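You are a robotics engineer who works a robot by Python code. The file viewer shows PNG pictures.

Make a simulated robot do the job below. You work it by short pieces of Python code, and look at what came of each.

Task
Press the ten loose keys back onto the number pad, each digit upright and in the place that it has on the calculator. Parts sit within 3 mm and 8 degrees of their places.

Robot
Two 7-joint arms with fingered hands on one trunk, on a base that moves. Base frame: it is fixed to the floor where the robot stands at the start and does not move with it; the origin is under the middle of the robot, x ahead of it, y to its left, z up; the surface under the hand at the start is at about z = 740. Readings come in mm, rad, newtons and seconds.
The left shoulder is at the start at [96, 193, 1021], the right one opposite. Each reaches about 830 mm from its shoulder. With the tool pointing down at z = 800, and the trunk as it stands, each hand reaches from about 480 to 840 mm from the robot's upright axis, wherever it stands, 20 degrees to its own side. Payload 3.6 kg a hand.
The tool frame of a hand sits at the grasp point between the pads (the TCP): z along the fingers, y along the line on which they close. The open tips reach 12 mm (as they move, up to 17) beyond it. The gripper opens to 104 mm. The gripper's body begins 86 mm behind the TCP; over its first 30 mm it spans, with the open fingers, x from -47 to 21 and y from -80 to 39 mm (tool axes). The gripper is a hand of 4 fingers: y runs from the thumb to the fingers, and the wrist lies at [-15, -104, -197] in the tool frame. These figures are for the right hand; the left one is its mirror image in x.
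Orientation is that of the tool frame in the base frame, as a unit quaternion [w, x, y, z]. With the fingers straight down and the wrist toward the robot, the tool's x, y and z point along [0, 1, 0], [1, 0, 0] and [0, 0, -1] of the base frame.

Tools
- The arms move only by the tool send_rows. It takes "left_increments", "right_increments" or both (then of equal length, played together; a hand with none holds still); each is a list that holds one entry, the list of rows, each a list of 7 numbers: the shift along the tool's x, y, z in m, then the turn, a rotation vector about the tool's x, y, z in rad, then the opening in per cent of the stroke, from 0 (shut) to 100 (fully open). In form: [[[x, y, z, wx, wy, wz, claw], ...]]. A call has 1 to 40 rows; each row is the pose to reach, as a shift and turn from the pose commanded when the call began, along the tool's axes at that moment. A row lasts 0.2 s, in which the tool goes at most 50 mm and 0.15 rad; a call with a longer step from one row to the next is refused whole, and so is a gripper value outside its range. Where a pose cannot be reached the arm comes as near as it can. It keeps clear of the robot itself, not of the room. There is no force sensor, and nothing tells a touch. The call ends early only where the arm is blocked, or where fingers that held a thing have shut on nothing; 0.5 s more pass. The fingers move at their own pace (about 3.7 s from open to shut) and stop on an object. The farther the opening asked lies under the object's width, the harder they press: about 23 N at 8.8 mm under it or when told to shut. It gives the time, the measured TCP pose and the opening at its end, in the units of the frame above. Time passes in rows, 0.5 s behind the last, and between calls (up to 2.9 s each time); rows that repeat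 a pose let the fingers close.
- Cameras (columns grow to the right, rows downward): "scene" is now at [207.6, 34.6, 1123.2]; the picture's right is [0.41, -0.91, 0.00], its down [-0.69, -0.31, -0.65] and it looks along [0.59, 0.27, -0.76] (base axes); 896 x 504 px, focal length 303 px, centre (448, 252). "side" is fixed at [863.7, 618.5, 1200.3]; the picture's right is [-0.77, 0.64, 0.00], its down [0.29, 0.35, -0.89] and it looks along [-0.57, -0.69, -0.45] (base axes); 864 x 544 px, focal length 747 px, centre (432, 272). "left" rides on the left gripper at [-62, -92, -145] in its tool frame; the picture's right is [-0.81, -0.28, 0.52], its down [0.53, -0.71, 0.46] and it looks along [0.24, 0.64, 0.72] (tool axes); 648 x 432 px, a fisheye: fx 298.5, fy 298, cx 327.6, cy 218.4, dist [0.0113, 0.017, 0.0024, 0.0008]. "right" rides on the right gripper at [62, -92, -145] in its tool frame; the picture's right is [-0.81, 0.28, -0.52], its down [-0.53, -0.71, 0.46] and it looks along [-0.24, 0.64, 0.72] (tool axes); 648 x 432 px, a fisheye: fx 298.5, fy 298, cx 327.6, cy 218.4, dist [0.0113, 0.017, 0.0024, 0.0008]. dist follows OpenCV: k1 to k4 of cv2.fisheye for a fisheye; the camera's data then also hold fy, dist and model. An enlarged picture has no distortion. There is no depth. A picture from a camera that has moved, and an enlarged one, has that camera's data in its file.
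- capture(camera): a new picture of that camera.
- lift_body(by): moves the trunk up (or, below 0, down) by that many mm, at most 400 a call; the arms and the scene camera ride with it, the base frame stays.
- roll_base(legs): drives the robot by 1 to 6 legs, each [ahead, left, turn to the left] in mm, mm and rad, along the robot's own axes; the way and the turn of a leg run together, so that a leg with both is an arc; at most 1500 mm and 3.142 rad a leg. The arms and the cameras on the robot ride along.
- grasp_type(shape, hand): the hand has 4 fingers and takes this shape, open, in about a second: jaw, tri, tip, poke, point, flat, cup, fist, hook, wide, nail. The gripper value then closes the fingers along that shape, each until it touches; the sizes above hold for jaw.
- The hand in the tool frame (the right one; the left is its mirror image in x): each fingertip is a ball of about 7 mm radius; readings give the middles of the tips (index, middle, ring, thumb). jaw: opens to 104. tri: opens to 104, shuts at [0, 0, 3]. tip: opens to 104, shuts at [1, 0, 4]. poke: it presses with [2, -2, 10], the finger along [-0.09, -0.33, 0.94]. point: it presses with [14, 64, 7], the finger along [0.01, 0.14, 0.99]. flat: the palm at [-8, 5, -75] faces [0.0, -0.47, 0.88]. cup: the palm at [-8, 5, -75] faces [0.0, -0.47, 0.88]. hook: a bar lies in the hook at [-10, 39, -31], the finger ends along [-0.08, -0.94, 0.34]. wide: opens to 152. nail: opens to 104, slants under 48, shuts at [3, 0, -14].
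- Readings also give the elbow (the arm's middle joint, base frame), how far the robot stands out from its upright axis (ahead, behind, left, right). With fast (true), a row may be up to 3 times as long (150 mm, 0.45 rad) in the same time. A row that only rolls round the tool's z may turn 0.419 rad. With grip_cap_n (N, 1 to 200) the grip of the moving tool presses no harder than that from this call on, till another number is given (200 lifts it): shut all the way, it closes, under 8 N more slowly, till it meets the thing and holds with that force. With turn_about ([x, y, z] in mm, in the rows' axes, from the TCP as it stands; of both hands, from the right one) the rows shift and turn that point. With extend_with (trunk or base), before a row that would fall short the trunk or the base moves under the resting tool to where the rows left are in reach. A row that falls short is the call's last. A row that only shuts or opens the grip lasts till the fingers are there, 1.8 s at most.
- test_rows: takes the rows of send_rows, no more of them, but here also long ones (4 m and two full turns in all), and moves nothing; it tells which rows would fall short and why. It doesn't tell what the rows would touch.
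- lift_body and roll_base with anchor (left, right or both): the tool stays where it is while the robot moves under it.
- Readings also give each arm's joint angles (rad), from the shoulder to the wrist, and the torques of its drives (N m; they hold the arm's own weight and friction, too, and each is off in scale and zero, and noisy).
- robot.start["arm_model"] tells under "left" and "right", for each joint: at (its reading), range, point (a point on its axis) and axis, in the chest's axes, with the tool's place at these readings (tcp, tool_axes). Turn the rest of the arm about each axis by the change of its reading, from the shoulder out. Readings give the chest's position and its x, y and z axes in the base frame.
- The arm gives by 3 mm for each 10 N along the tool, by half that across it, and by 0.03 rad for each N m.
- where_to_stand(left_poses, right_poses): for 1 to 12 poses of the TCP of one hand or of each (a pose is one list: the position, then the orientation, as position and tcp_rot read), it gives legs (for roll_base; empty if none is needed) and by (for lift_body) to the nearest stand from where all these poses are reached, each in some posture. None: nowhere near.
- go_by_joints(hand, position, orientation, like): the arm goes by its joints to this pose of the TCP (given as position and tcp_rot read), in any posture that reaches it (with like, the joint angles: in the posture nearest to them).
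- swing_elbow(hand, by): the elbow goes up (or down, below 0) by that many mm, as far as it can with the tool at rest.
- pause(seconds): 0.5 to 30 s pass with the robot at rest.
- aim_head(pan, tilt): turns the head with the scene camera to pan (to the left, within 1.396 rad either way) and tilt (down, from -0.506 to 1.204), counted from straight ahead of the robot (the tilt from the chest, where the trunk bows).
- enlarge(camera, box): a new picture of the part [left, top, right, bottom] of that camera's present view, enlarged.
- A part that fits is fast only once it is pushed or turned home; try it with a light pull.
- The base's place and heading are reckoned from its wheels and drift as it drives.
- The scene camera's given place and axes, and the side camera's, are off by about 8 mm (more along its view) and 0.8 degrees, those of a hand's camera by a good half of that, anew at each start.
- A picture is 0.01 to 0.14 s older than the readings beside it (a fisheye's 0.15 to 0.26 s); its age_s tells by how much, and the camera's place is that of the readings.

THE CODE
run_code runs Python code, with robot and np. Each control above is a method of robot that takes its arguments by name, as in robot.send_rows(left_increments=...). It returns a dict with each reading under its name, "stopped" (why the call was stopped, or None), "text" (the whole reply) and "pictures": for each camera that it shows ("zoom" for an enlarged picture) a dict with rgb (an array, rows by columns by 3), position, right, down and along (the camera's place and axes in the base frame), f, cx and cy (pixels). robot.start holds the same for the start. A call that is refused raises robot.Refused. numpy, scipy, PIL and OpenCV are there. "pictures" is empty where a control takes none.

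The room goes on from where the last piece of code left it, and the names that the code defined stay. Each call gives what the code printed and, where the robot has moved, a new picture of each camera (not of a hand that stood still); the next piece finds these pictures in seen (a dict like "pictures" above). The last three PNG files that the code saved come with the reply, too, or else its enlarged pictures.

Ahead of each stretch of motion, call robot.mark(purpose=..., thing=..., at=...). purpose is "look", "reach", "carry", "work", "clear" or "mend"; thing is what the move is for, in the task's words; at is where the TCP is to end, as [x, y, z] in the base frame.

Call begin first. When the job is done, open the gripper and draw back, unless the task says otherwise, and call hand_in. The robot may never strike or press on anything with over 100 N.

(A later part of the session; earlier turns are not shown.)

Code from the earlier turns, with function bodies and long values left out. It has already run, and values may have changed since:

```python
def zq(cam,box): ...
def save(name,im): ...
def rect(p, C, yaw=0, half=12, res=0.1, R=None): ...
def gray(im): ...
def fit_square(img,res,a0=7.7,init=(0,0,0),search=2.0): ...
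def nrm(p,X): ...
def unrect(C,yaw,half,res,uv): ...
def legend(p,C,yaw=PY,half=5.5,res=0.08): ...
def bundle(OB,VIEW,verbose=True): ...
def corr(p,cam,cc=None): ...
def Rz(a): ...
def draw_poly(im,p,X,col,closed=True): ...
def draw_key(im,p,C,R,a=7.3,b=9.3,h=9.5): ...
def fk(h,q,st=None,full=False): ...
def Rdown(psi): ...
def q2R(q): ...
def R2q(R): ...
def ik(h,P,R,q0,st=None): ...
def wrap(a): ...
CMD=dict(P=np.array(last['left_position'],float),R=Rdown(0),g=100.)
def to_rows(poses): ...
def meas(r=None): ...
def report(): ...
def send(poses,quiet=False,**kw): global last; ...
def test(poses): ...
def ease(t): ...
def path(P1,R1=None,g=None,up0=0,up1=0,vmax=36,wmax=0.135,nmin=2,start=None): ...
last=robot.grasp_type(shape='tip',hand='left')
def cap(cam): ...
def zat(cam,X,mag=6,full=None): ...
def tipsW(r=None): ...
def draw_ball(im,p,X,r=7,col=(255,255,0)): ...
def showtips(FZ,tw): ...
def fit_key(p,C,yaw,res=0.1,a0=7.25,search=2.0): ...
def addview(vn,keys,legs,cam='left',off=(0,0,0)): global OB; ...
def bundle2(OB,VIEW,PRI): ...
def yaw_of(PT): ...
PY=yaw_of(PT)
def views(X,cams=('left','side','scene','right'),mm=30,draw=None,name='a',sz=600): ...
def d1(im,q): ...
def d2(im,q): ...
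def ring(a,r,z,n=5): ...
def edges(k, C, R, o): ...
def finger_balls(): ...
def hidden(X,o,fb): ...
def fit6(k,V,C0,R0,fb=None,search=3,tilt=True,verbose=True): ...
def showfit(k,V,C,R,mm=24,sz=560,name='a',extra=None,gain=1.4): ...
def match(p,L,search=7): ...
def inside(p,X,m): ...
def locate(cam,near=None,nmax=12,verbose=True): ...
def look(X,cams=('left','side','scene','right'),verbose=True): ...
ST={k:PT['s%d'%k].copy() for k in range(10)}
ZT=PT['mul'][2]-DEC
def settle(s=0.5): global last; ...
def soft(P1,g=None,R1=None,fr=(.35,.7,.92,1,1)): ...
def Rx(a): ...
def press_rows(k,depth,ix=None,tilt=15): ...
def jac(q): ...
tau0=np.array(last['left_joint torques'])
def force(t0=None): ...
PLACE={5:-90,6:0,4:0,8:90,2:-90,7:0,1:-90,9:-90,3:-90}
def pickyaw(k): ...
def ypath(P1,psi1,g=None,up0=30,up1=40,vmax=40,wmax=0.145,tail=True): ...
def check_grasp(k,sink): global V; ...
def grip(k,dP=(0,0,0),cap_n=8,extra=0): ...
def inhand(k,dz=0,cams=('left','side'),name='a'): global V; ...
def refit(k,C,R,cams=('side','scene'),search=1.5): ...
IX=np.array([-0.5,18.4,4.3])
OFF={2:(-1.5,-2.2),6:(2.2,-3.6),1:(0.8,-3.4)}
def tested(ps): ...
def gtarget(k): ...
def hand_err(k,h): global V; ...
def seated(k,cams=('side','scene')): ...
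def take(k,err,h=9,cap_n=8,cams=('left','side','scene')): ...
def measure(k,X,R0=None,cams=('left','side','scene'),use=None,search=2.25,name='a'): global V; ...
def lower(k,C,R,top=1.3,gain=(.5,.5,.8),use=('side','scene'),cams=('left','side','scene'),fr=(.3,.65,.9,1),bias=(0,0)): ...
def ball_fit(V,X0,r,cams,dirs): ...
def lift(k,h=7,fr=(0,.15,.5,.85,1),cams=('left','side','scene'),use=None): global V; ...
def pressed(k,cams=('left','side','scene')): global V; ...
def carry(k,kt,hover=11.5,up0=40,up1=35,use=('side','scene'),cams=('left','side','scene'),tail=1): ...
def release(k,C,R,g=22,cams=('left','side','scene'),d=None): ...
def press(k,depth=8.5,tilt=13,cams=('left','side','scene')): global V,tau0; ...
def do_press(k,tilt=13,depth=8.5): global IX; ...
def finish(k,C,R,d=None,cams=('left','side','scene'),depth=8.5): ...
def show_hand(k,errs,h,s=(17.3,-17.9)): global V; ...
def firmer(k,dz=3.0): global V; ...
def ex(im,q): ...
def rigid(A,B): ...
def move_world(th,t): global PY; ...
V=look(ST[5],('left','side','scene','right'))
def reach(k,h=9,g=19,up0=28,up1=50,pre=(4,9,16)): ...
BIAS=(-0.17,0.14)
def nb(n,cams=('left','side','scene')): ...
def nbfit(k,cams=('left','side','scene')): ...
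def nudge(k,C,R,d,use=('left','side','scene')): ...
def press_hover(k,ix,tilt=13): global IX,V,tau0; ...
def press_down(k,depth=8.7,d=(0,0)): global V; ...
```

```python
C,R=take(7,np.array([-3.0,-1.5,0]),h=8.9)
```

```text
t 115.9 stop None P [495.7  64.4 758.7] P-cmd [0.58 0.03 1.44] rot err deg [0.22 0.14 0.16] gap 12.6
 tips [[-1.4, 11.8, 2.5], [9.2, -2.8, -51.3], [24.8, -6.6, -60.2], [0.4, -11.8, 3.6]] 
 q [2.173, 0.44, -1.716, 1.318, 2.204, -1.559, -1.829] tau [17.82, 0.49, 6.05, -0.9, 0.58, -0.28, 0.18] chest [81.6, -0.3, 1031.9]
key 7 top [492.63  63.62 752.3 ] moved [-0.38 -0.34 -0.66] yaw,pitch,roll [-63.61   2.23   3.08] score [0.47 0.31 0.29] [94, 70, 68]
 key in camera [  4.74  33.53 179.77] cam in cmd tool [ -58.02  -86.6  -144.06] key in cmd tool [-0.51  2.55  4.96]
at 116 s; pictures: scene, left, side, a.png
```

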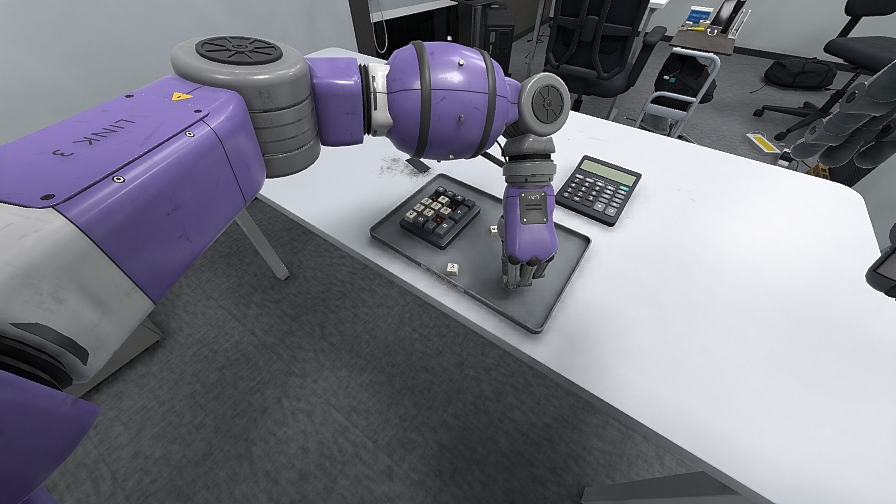

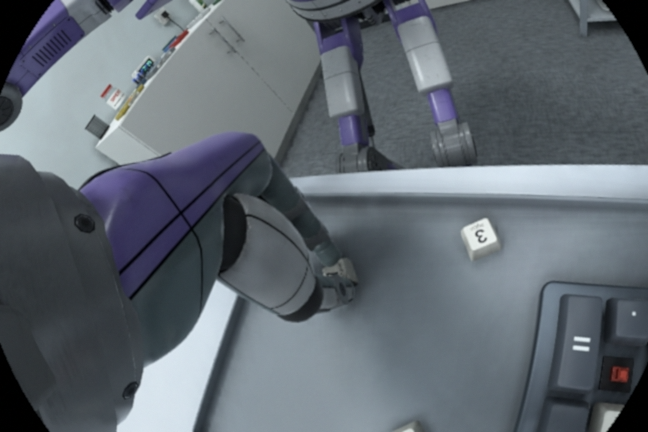

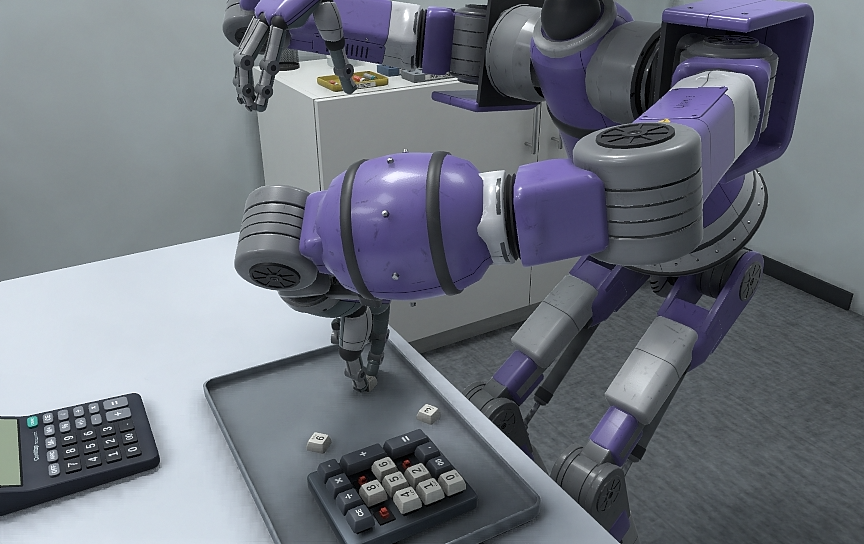

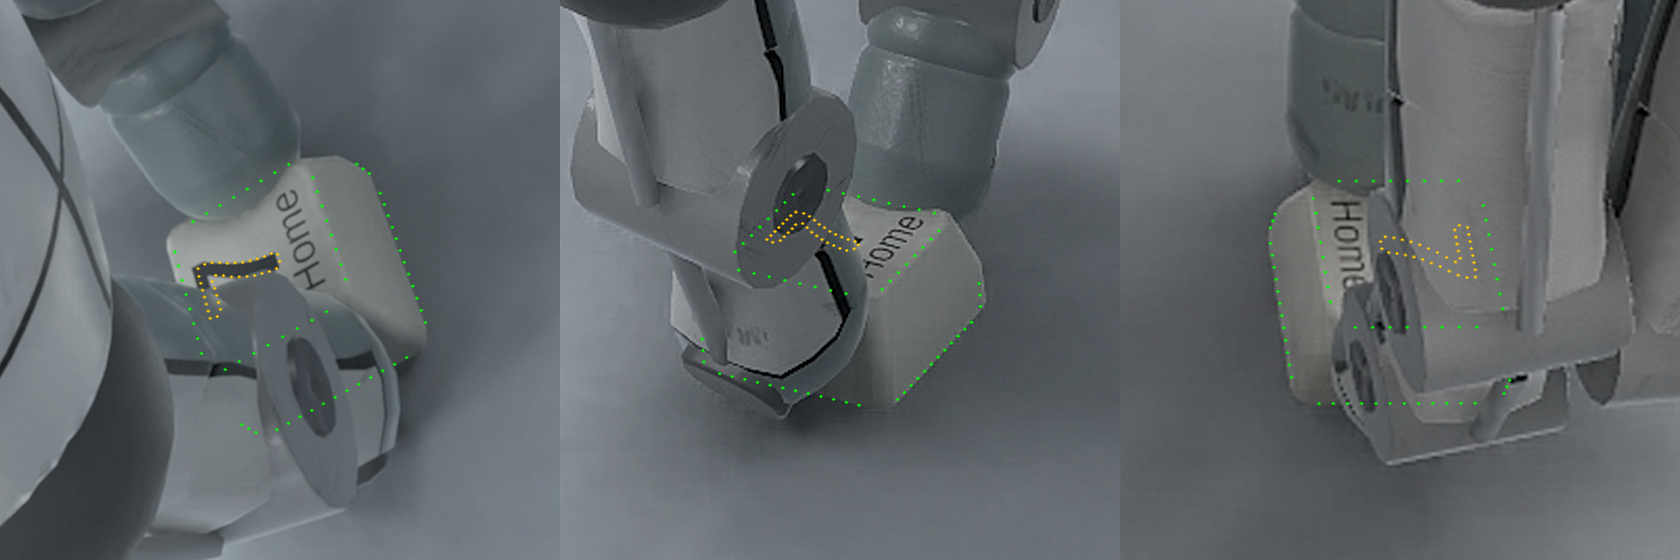

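```python
C,R=carry(7,np.array([-1.0,0.0,4.6]),hover=12.5,up0=45,up1=40,tail=2,use=('left','side','scene'))
```

```text
rows 18 kt [-1.   0.   4.6]
t 119.6 stop None P [601.  242.3 789.4] P-cmd [-0.69  0.86 -0.42] rot err deg [ 0.14  0.22 -0.07] gap 9.7
 tips [[-1.2, 12.3, 4.4], [8.2, -2.4, -59.3], [25.5, -4.2, -65.2], [0.4, -11.8, 3.6]] 
 q [2.196, 0.716, -1.67, 0.941, 2.271, -1.48, -1.607] tau [18.67, 1.21, 5.37, -0.59, 0.62, -0.08, 0.17] chest [81.1, 0.8, 1032.7]
fk-cmd [ 0.23  1.14 -0.45]
key 7 top [600.97 242.17 783.97] moved [ 0.26  0.53 -1.25] yaw,pitch,roll [-12.83  -1.17   0.21] score [0.12 0.77 0.57] [52, 67, 104]
 foot - stem [0.46 0.52 7.96] top over seated 11.25 yaw err -1.5 key in cmd tool [-0.85 -0.57  5.85]
 key in camera [  4.66  34.13 179.44] cam in cmd tool [ -58.13  -88.77 -143.57]
at 120 s; pictures: scene, left, side, a.png
```

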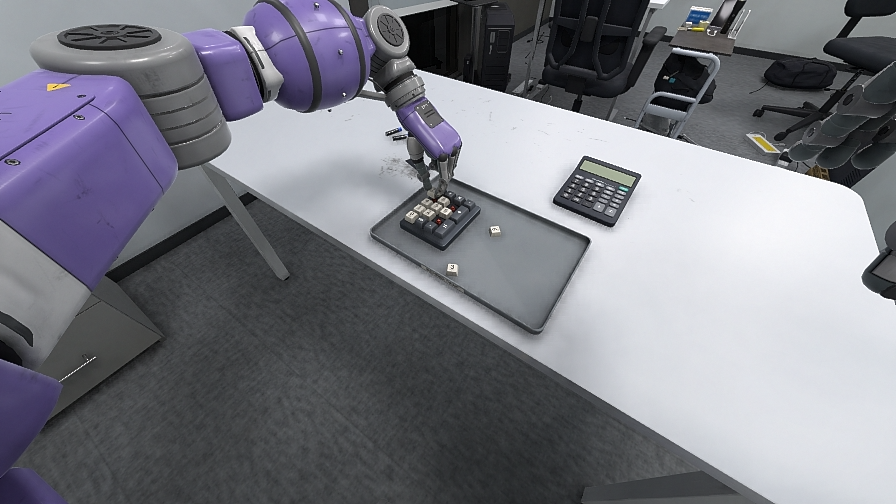

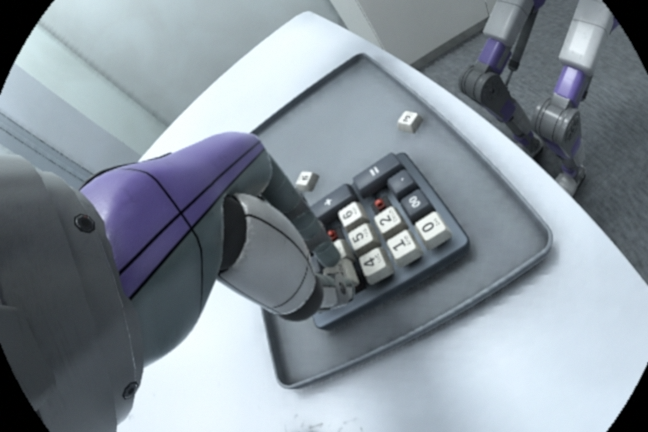

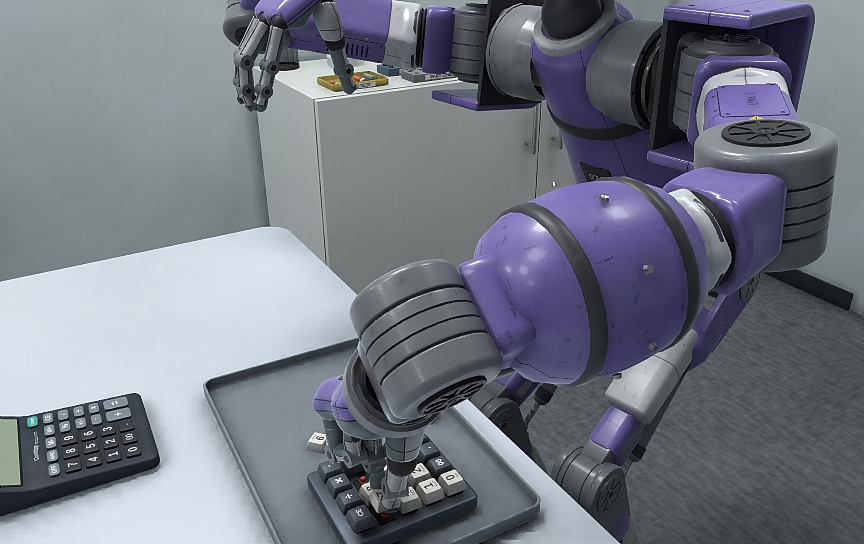

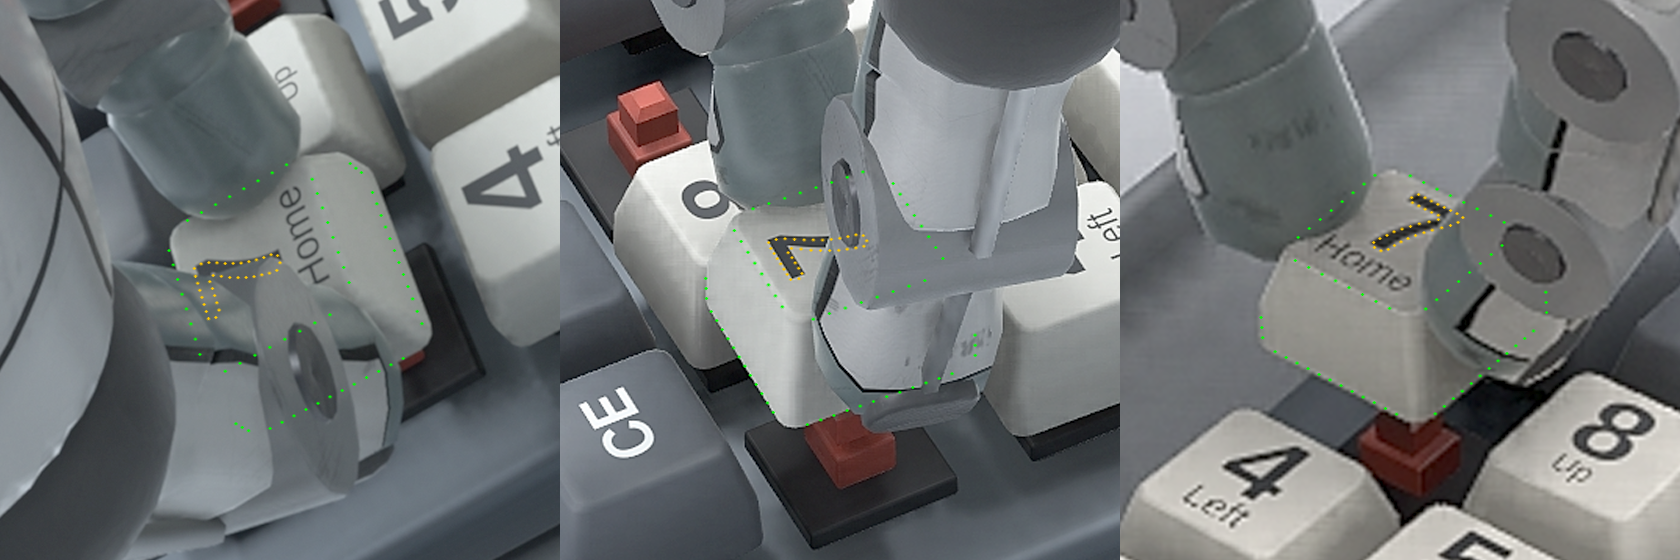

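```python
C,R=lower(7,C,R,top=7.6,gain=(0,0,.6),bias=(-0.12,0.25),fr=(.5,.9,1,1),use=('side','scene')); nbfit(8)
C3,R3=fit6(7,V,C,R,finger_balls(),search=0); print(C3+R3@[0,0,-9.5]-ST[7])
```

```text
t 120.5 stop None P [601.5 240.5 786.8] P-cmd [ 0.34 -0.68  0.63] rot err deg [-0.13 -0.22 -0.07] gap 9.7
 tips [[-1.2, 12.3, 4.4], [8.2, -2.4, -59.3], [25.5, -4.2, -65.2], [0.4, -11.8, 3.6]] 
 q [2.187, 0.726, -1.665, 0.953, 2.272, -1.461, -1.599] tau [17.84, 0.78, 5.47, -0.97, 0.67, -0.12, 0.18] chest [81.0, 0.8, 1032.7]
key 7 top [601.06 242.48 781.15] moved [0.62 0.59 0.83] yaw,pitch,roll [-11.69  -3.41  -0.11] score [0.71 0.58] [64, 134]
 foot - stem [0.9  0.71 5.15] top over seated 8.43 yaw err -0.4 key in cmd tool [-0.34 -1.26  5.01]
 key in camera [  5.38  34.29 179.29] cam in cmd tool [ -57.96  -89.97 -143.84]
neighbour 8 [-0.21  0.11 -0.16]
key 7 top [601.26 242.24 781.13] moved [ 0.2  -0.24 -0.02] yaw,pitch,roll [-11.62  -0.01  -1.54] score [0.61 0.69 0.54] [61, 63, 134]
[0.5  0.35 5.12]
at 121 s; pictures: scene, side, a.png
```

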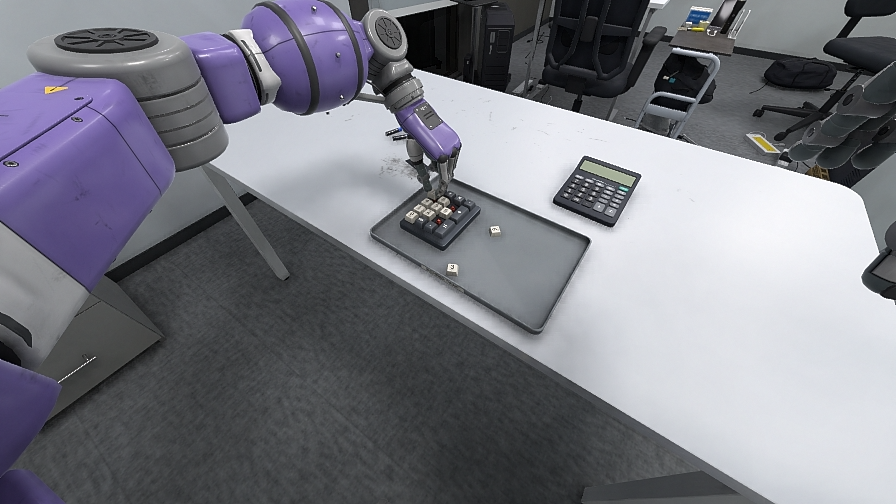

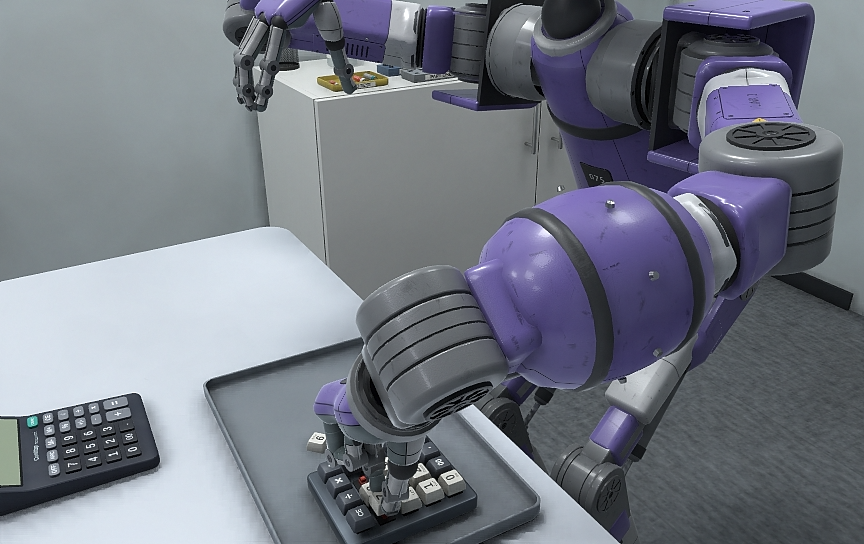

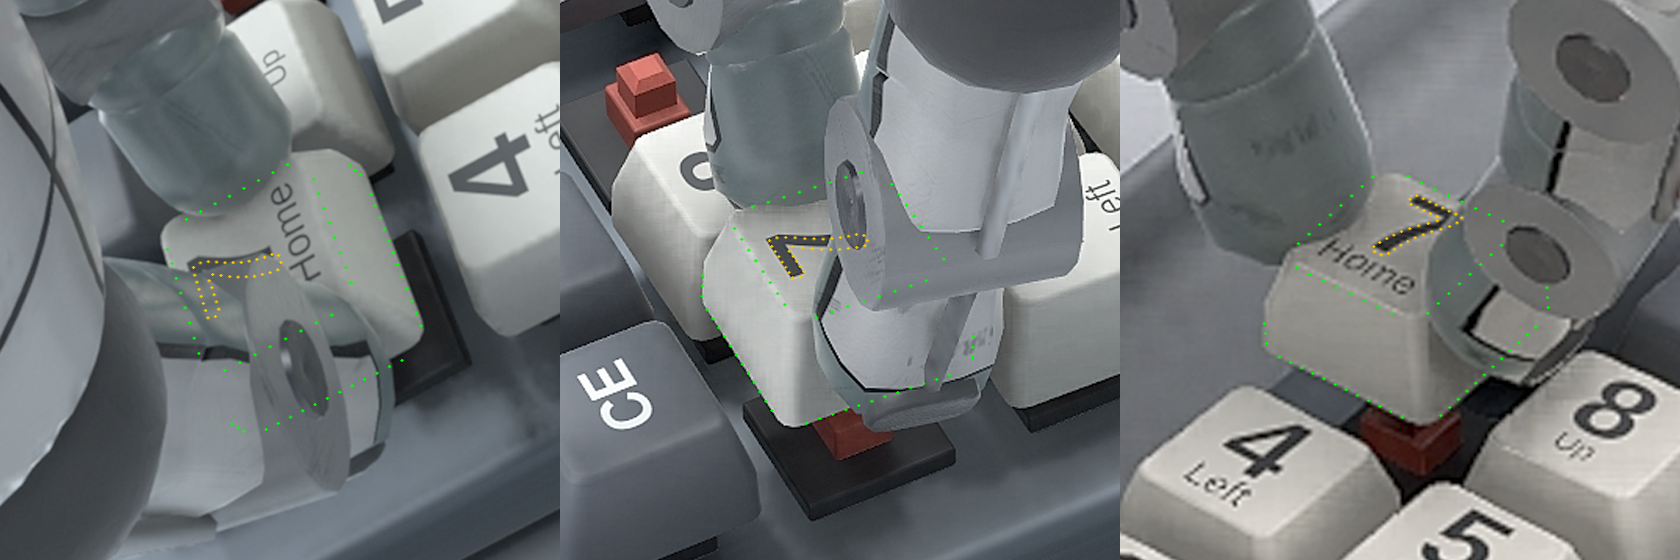

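```python
def nudge(k,C,R,d,use=('left','side','scene')):
    send([(CMD['P']+np.array(d),CMD['R'],0)],quiet=True); settle(); 
    C,R=measure(k,C+d,Rz(PY),search=.75,use=use)
    C3,R3=fit6(k,{c:V[c] for c in('side','scene')},C,R,finger_balls(),search=0,verbose=False); print(' side+scene only: top',C3-ST[k],'foot',C3+R3@[0,0,-9.5]-ST[k]); return C,R
C,R=nudge(7,C,R,[-0.85,-0.5,-1.1]); nbfit(8)
```

```text
t 121.4 stop None P [601.  241.3 785.1] P-cmd [0.69 0.62 0.03] rot err deg [-0.13 -0.22 -0.07] gap 9.7
 tips [[-1.2, 12.3, 4.4], [8.2, -2.4, -59.3], [25.5, -4.2, -65.2], [0.4, -11.8, 3.6]] 
 q [2.185, 0.73, -1.665, 0.962, 2.272, -1.456, -1.597] tau [18.12, 0.87, 5.51, -0.9, 0.63, -0.12, 0.16] chest [81.0, 0.8, 1032.7]
key 7 top [600.18 241.95 780.08] moved [-0.03 -0.03  0.02] yaw,pitch,roll [-11.41  -1.62  -0.79] score [0.33 0.83 0.59] [59, 53, 127]
 foot - stem [-0.29  0.13  4.07] top over seated 7.36 yaw err -0.1 key in cmd tool [-0.36 -1.23  4.99]
 key in camera [  5.02  34.23 179.52] cam in cmd tool [ -58.39  -90.15 -143.83]
 side+scene only: top [-0.52  0.36 13.58] foot [-0.15  0.26  4.09]
neighbour 8 [-0.22  0.07 -0.14]
at 121 s; pictures: scene, side, a.png
```

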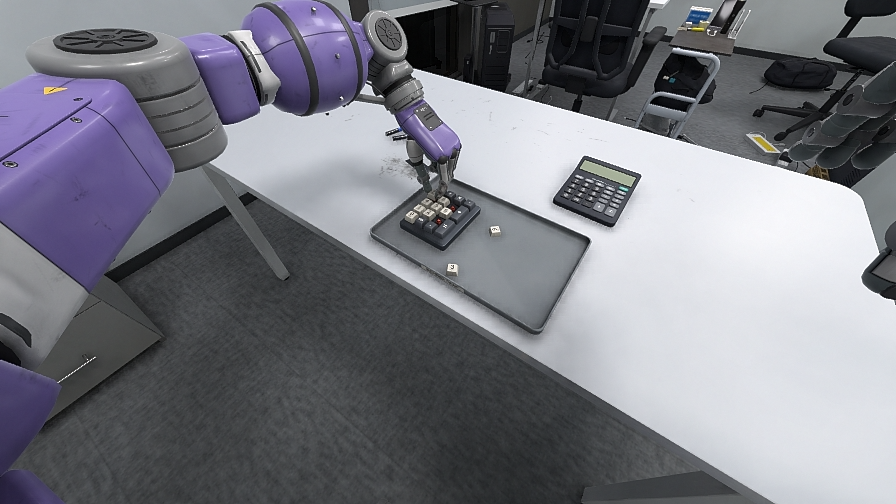

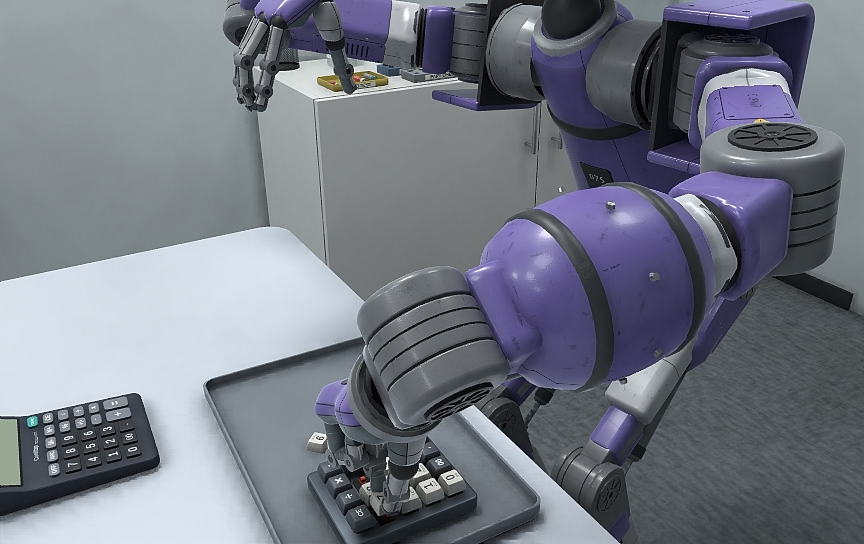

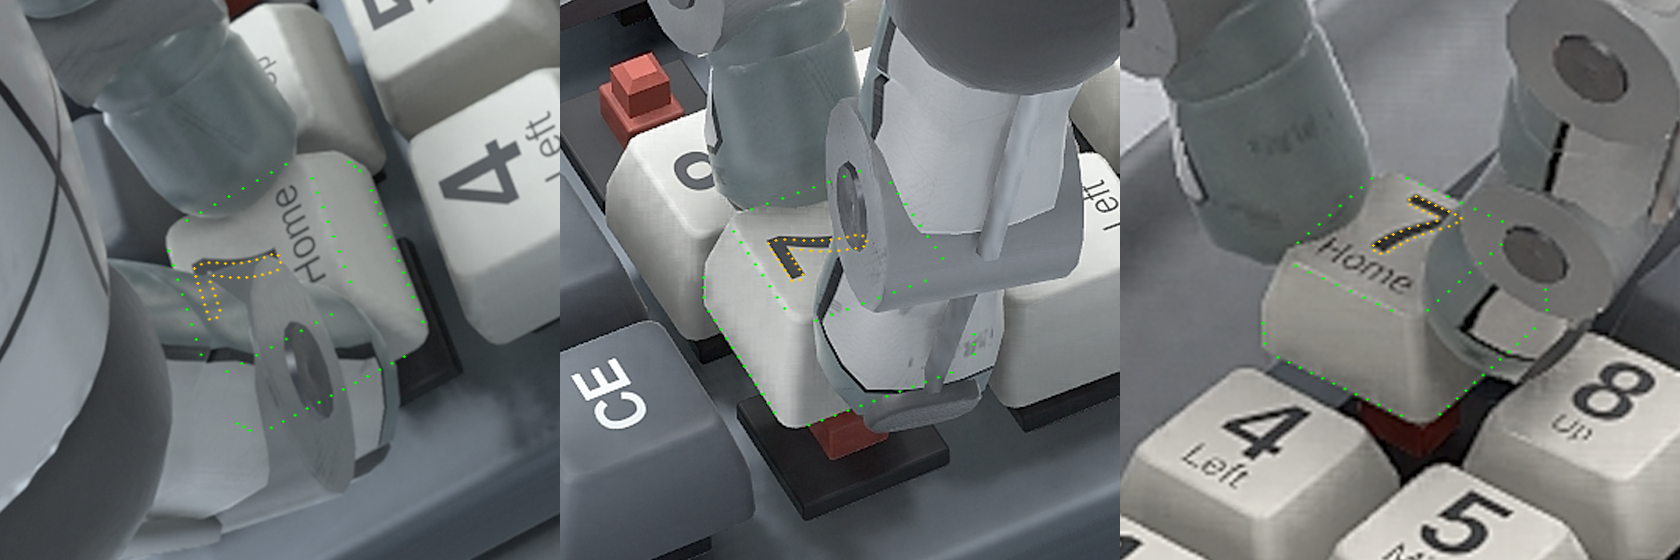

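```python
C,R=release(7,C,R,22); nbfit(8)
```

```text
t 123.0 stop None P [601.  241.2 785.2] P-cmd [0.69 0.52 0.13] rot err deg [-0.13 -0.22 -0.07] gap 20.9
 tips [[-0.8, 20.0, 3.7], [8.9, -4.4, -48.3], [25.1, -6.4, -56.4], [-0.7, -19.2, 2.8]] 
 q [2.187, 0.73, -1.665, 0.962, 2.272, -1.456, -1.597] tau [18.04, 0.72, 5.65, -0.99, 0.64, -0.12, 0.18] chest [81.0, 0.8, 1032.7]
key 7 top [600.55 241.74 773.85] moved [-0.16  0.1  -0.07] yaw,pitch,roll [-11.17  -1.13   0.14] score [0.58 0.78 0.49] [126, 121, 187]
 foot - stem [ 0.03  0.08 -2.17] top over seated 1.13 yaw err 0.1 key in cmd tool [ 0.04 -1.08 11.22]
 key in camera [  7.92  37.1  184.24] cam in cmd tool [ -58.36  -90.2  -143.81]
neighbour 8 [-0.33  0.01 -0.18]
at 123 s; pictures: scene, left, side, a.png
```

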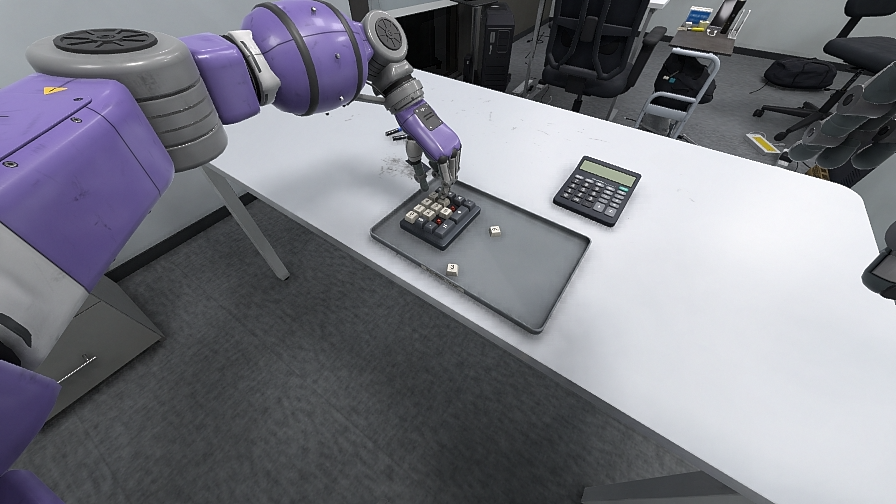

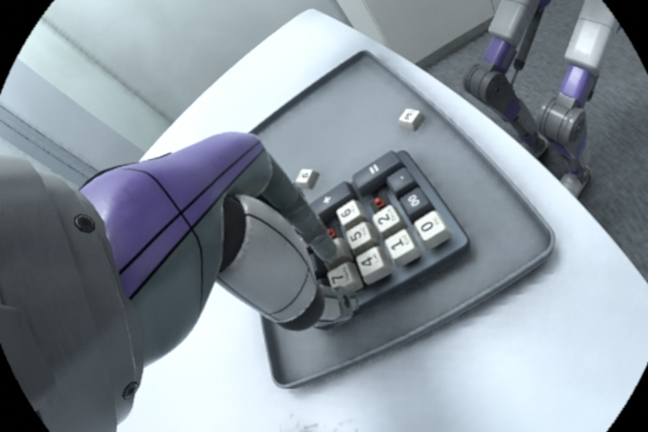

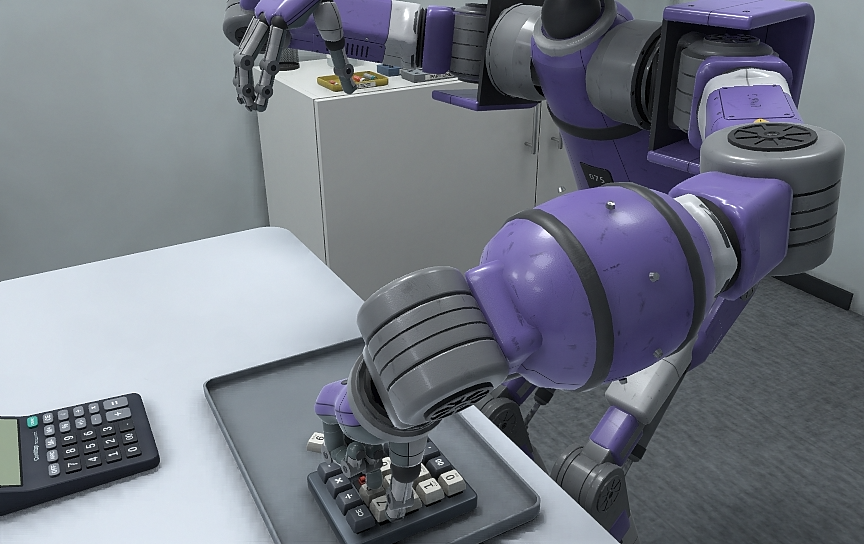

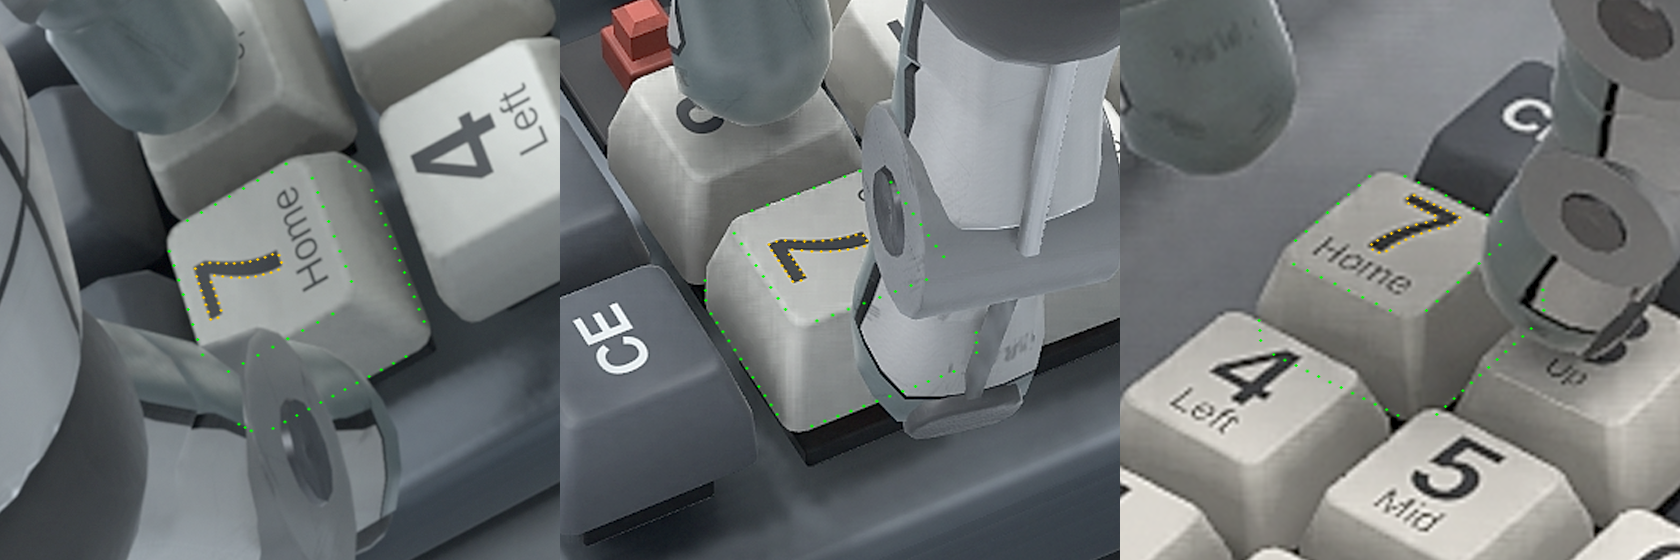

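```python
press_hover(7,[-0.2,18.0,4.3])
```

```text
t 124.1 stop None P [603.5 258.  791.3] P-cmd [-0.39  0.1   0.54] rot err deg [0.04 0.01 0.09] gap 20.9
 tips [[-0.8, 20.0, 3.7], [8.9, -3.3, -46.9], [25.1, -6.4, -56.4], [-0.7, -19.2, 2.8]] 
 q [2.293, 0.724, -1.782, 1.072, 2.117, -1.408, -1.473] tau [18.31, 0.53, 5.5, -1.26, 0.35, -0.03, 0.22] chest [81.1, 0.7, 1032.7]
at 124 s; pictures: scene, left, side, a.png
```

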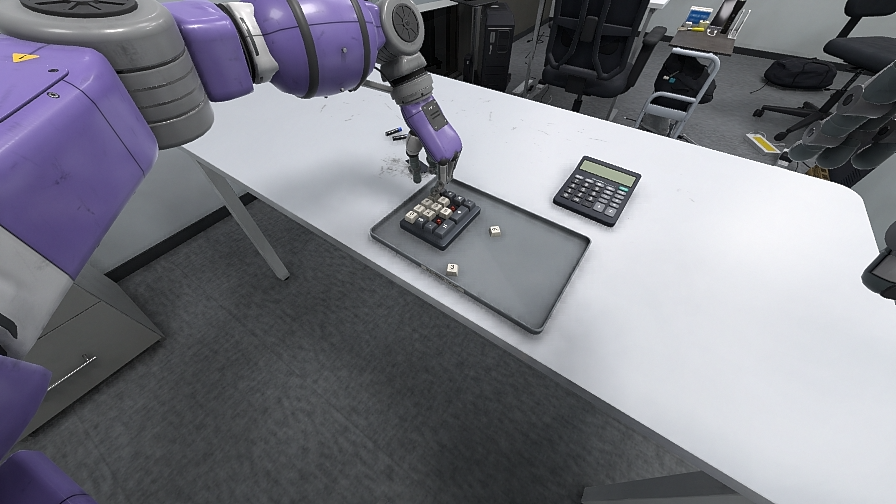

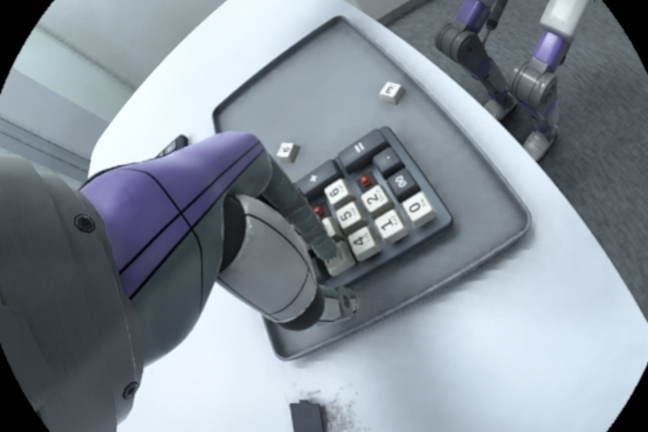

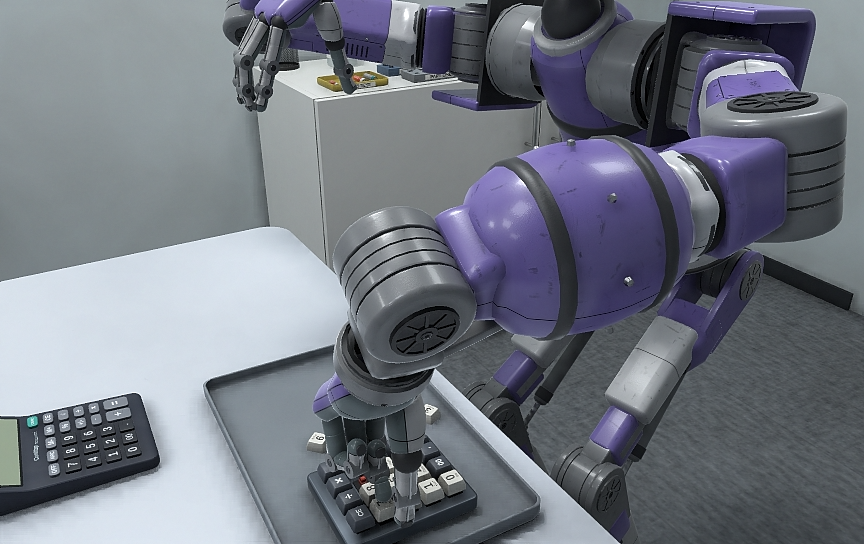

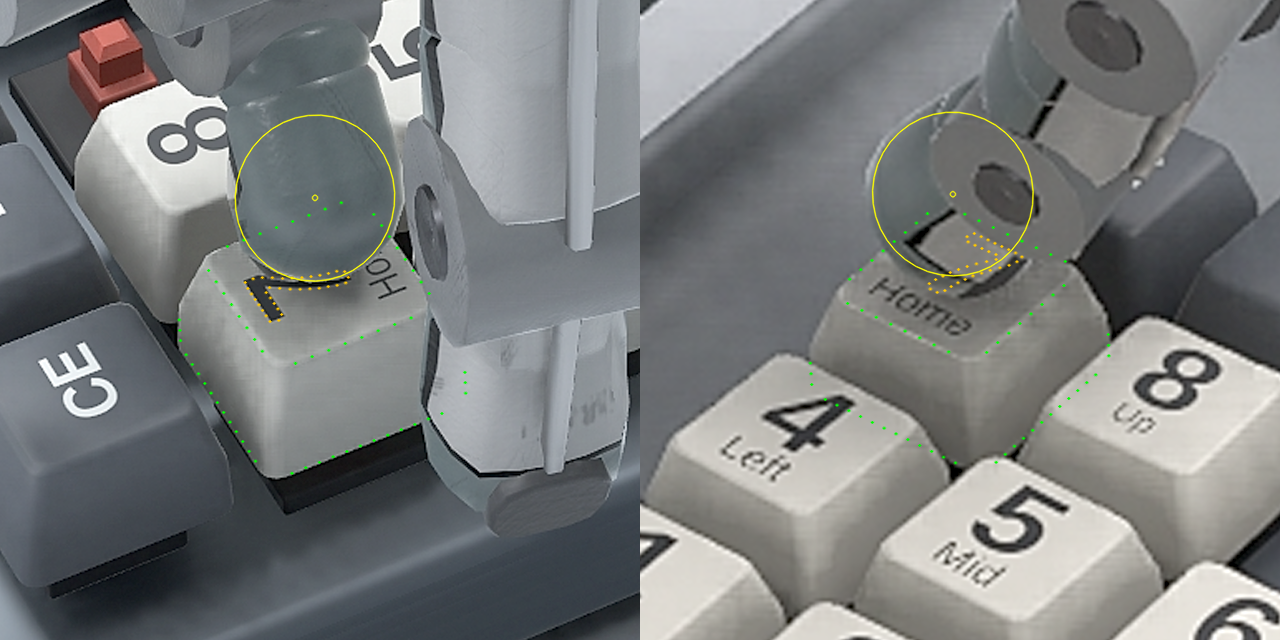

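```python
press_down(7,depth=8.5,d=(0,0.3))
```

```text
t 125.2 stop None P [603.  255.  785.8] P-cmd [-0.89 -3.2   6.04] rot err deg [-0.45 -0.15 -0.16] gap 22.7
 tips [[0.3, 16.2, 2.9], [8.9, -3.3, -46.9], [25.1, -6.4, -56.4], [-0.7, -19.2, 2.8]] 
 q [2.276, 0.723, -1.773, 1.066, 2.119, -1.4, -1.484] tau [12.72, 1.35, 2.85, -2.09, -0.91, 0.38, -0.02] chest [80.0, 0.7, 1033.1]
force [  3.01   1.78 -11.69]
at 125 s; pictures: scene, left, side, a.png
```

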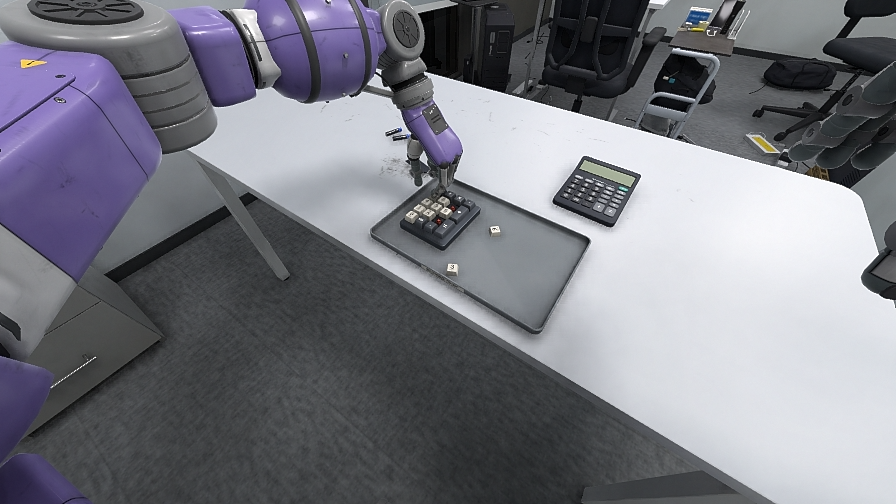

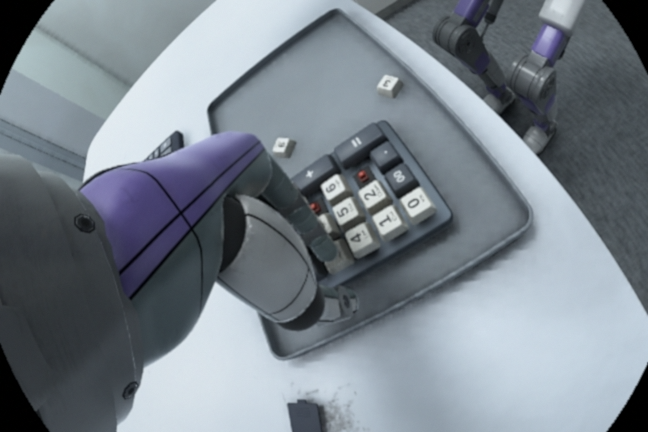

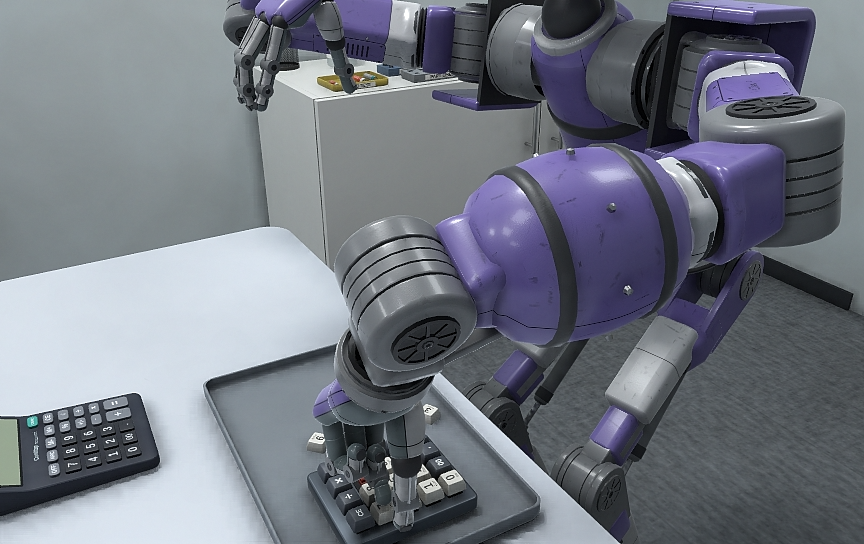

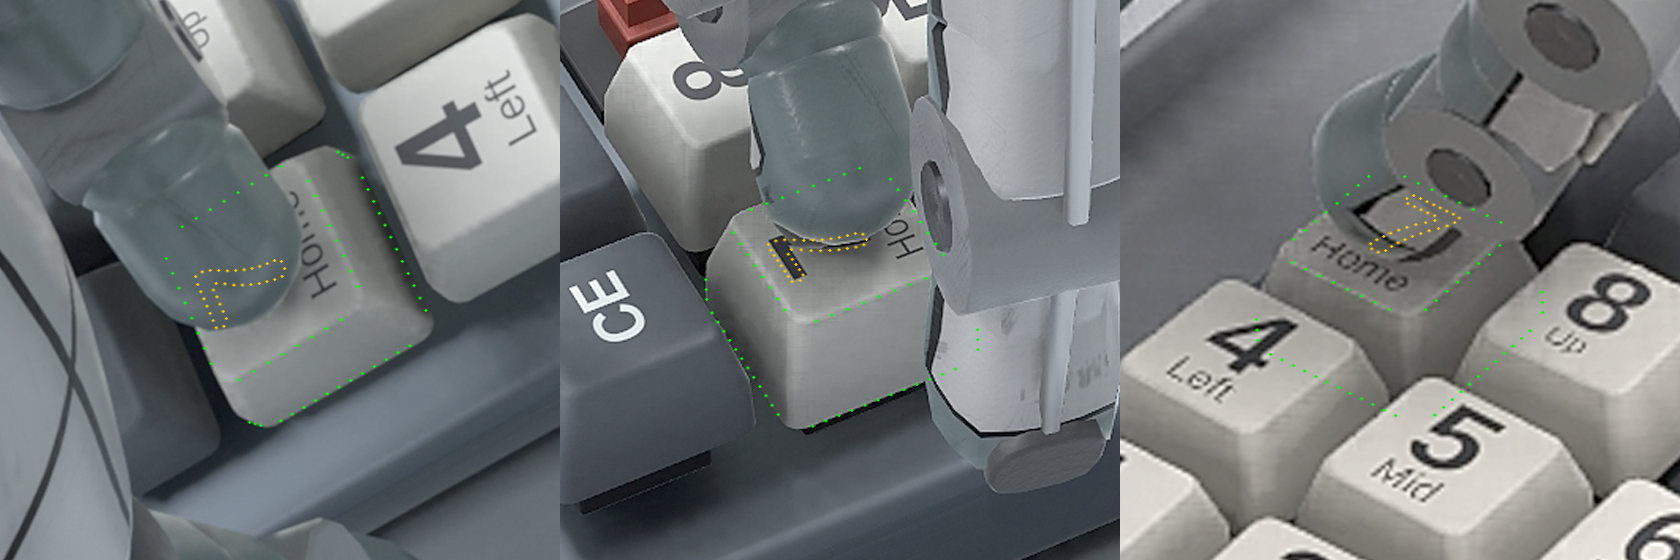

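```python
OFF[3]=(0,0.3)
err=reach(3,g=19,h=10,up0=25,up1=55,pre=(3,6,10,16))
```

```text
rows 14 yaw -72.96667928806171
t 128.1 stop None P [476.6 146.4 767.2] P-cmd [-1.46 -1.69  0.05] rot err deg [ 0.08  0.24 -0.12] gap 19.8
 tips [[0.1, 17.3, 4.2], [8.9, -3.3, -46.9], [25.1, -6.4, -56.4], [0.3, -18.0, 3.2]] 
 q [2.313, 1.082, -1.887, 1.993, 1.84, -0.761, -0.531] tau [12.63, 0.07, 6.76, -0.81, 0.32, 0.41, 0.13] chest [79.5, -0.2, 1035.0]
  left ['eq', 'dot', '00', 'plus', 'd6', 'd2', 'd5', 'd8', 'mul', 'div', 'CE'] err mm med/max 0.04 0.06 [ 2.07 -1.18 -0.6 ] [ 0.04  0.06 -0.1 ]
hand off by [-0.34 -0.25  0.  ] tool [-0.4   0.14  0.  ] by depth [-0.85  0.18  0.94] fk-cmd [-1.05 -0.31  0.38]
at 128 s; pictures: scene, left, side, a.png
```

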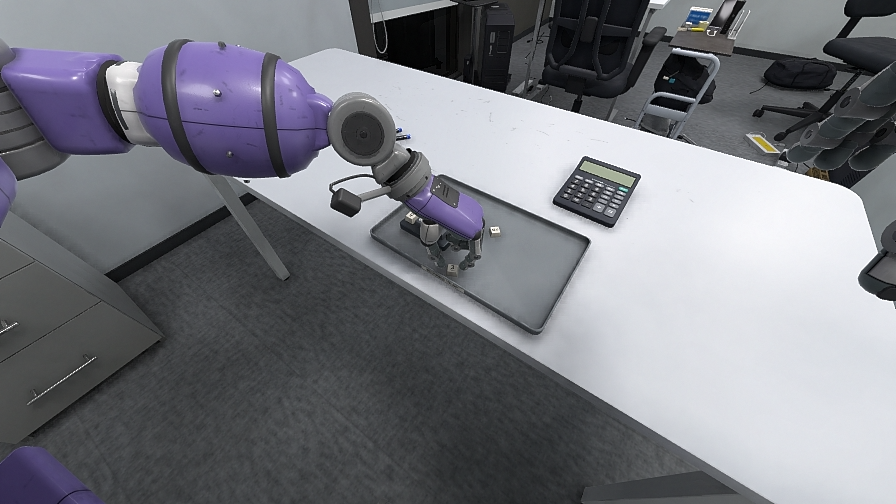

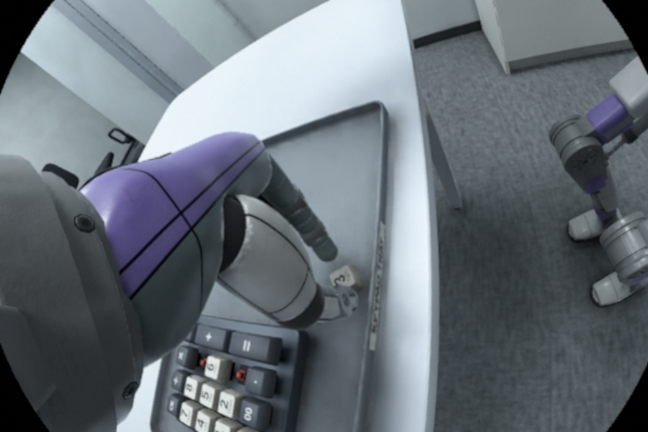

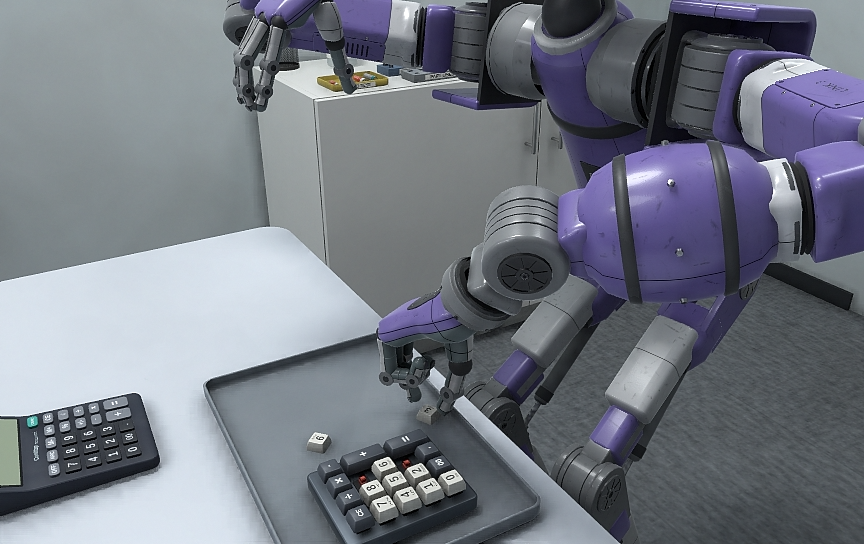

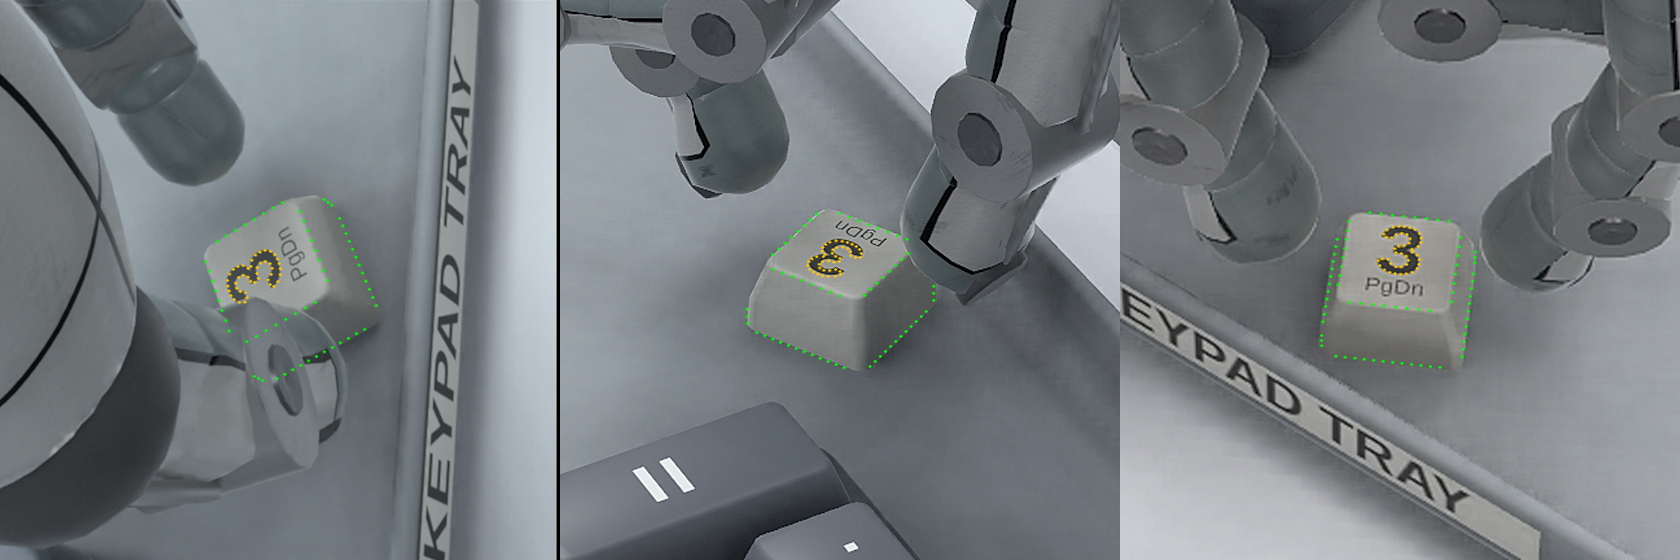

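```python
C,R=take(3,np.array([-0.3,0.0,0]),h=10.1)
```

```text
t 130.3 stop None P [478.2 149.  757.4] P-cmd [-0.16  0.91  0.35] rot err deg [ 0.1   0.13 -0.12] gap 12.0
 tips [[-0.4, 12.8, 4.0], [8.4, -2.5, -53.2], [24.0, -6.8, -60.9], [-0.1, -12.4, 2.9]] 
 q [2.288, 1.077, -1.89, 1.984, 1.827, -0.742, -0.541] tau [12.59, 0.41, 6.31, -0.57, 0.19, 0.39, 0.14] chest [79.4, -0.2, 1035.0]
key 3 top [476.82 148.75 753.19] moved [-0.25 -0.72  0.25] yaw,pitch,roll [14.91 -0.06  0.98] score [0.31 0.66 0.52] [82, 143, 178]
 key in camera [  4.1   33.06 178.46] cam in cmd tool [ -58.28  -89.88 -143.87] key in cmd tool [-1.28 -1.07  3.85]
at 130 s; pictures: scene, left, side, a.png
```

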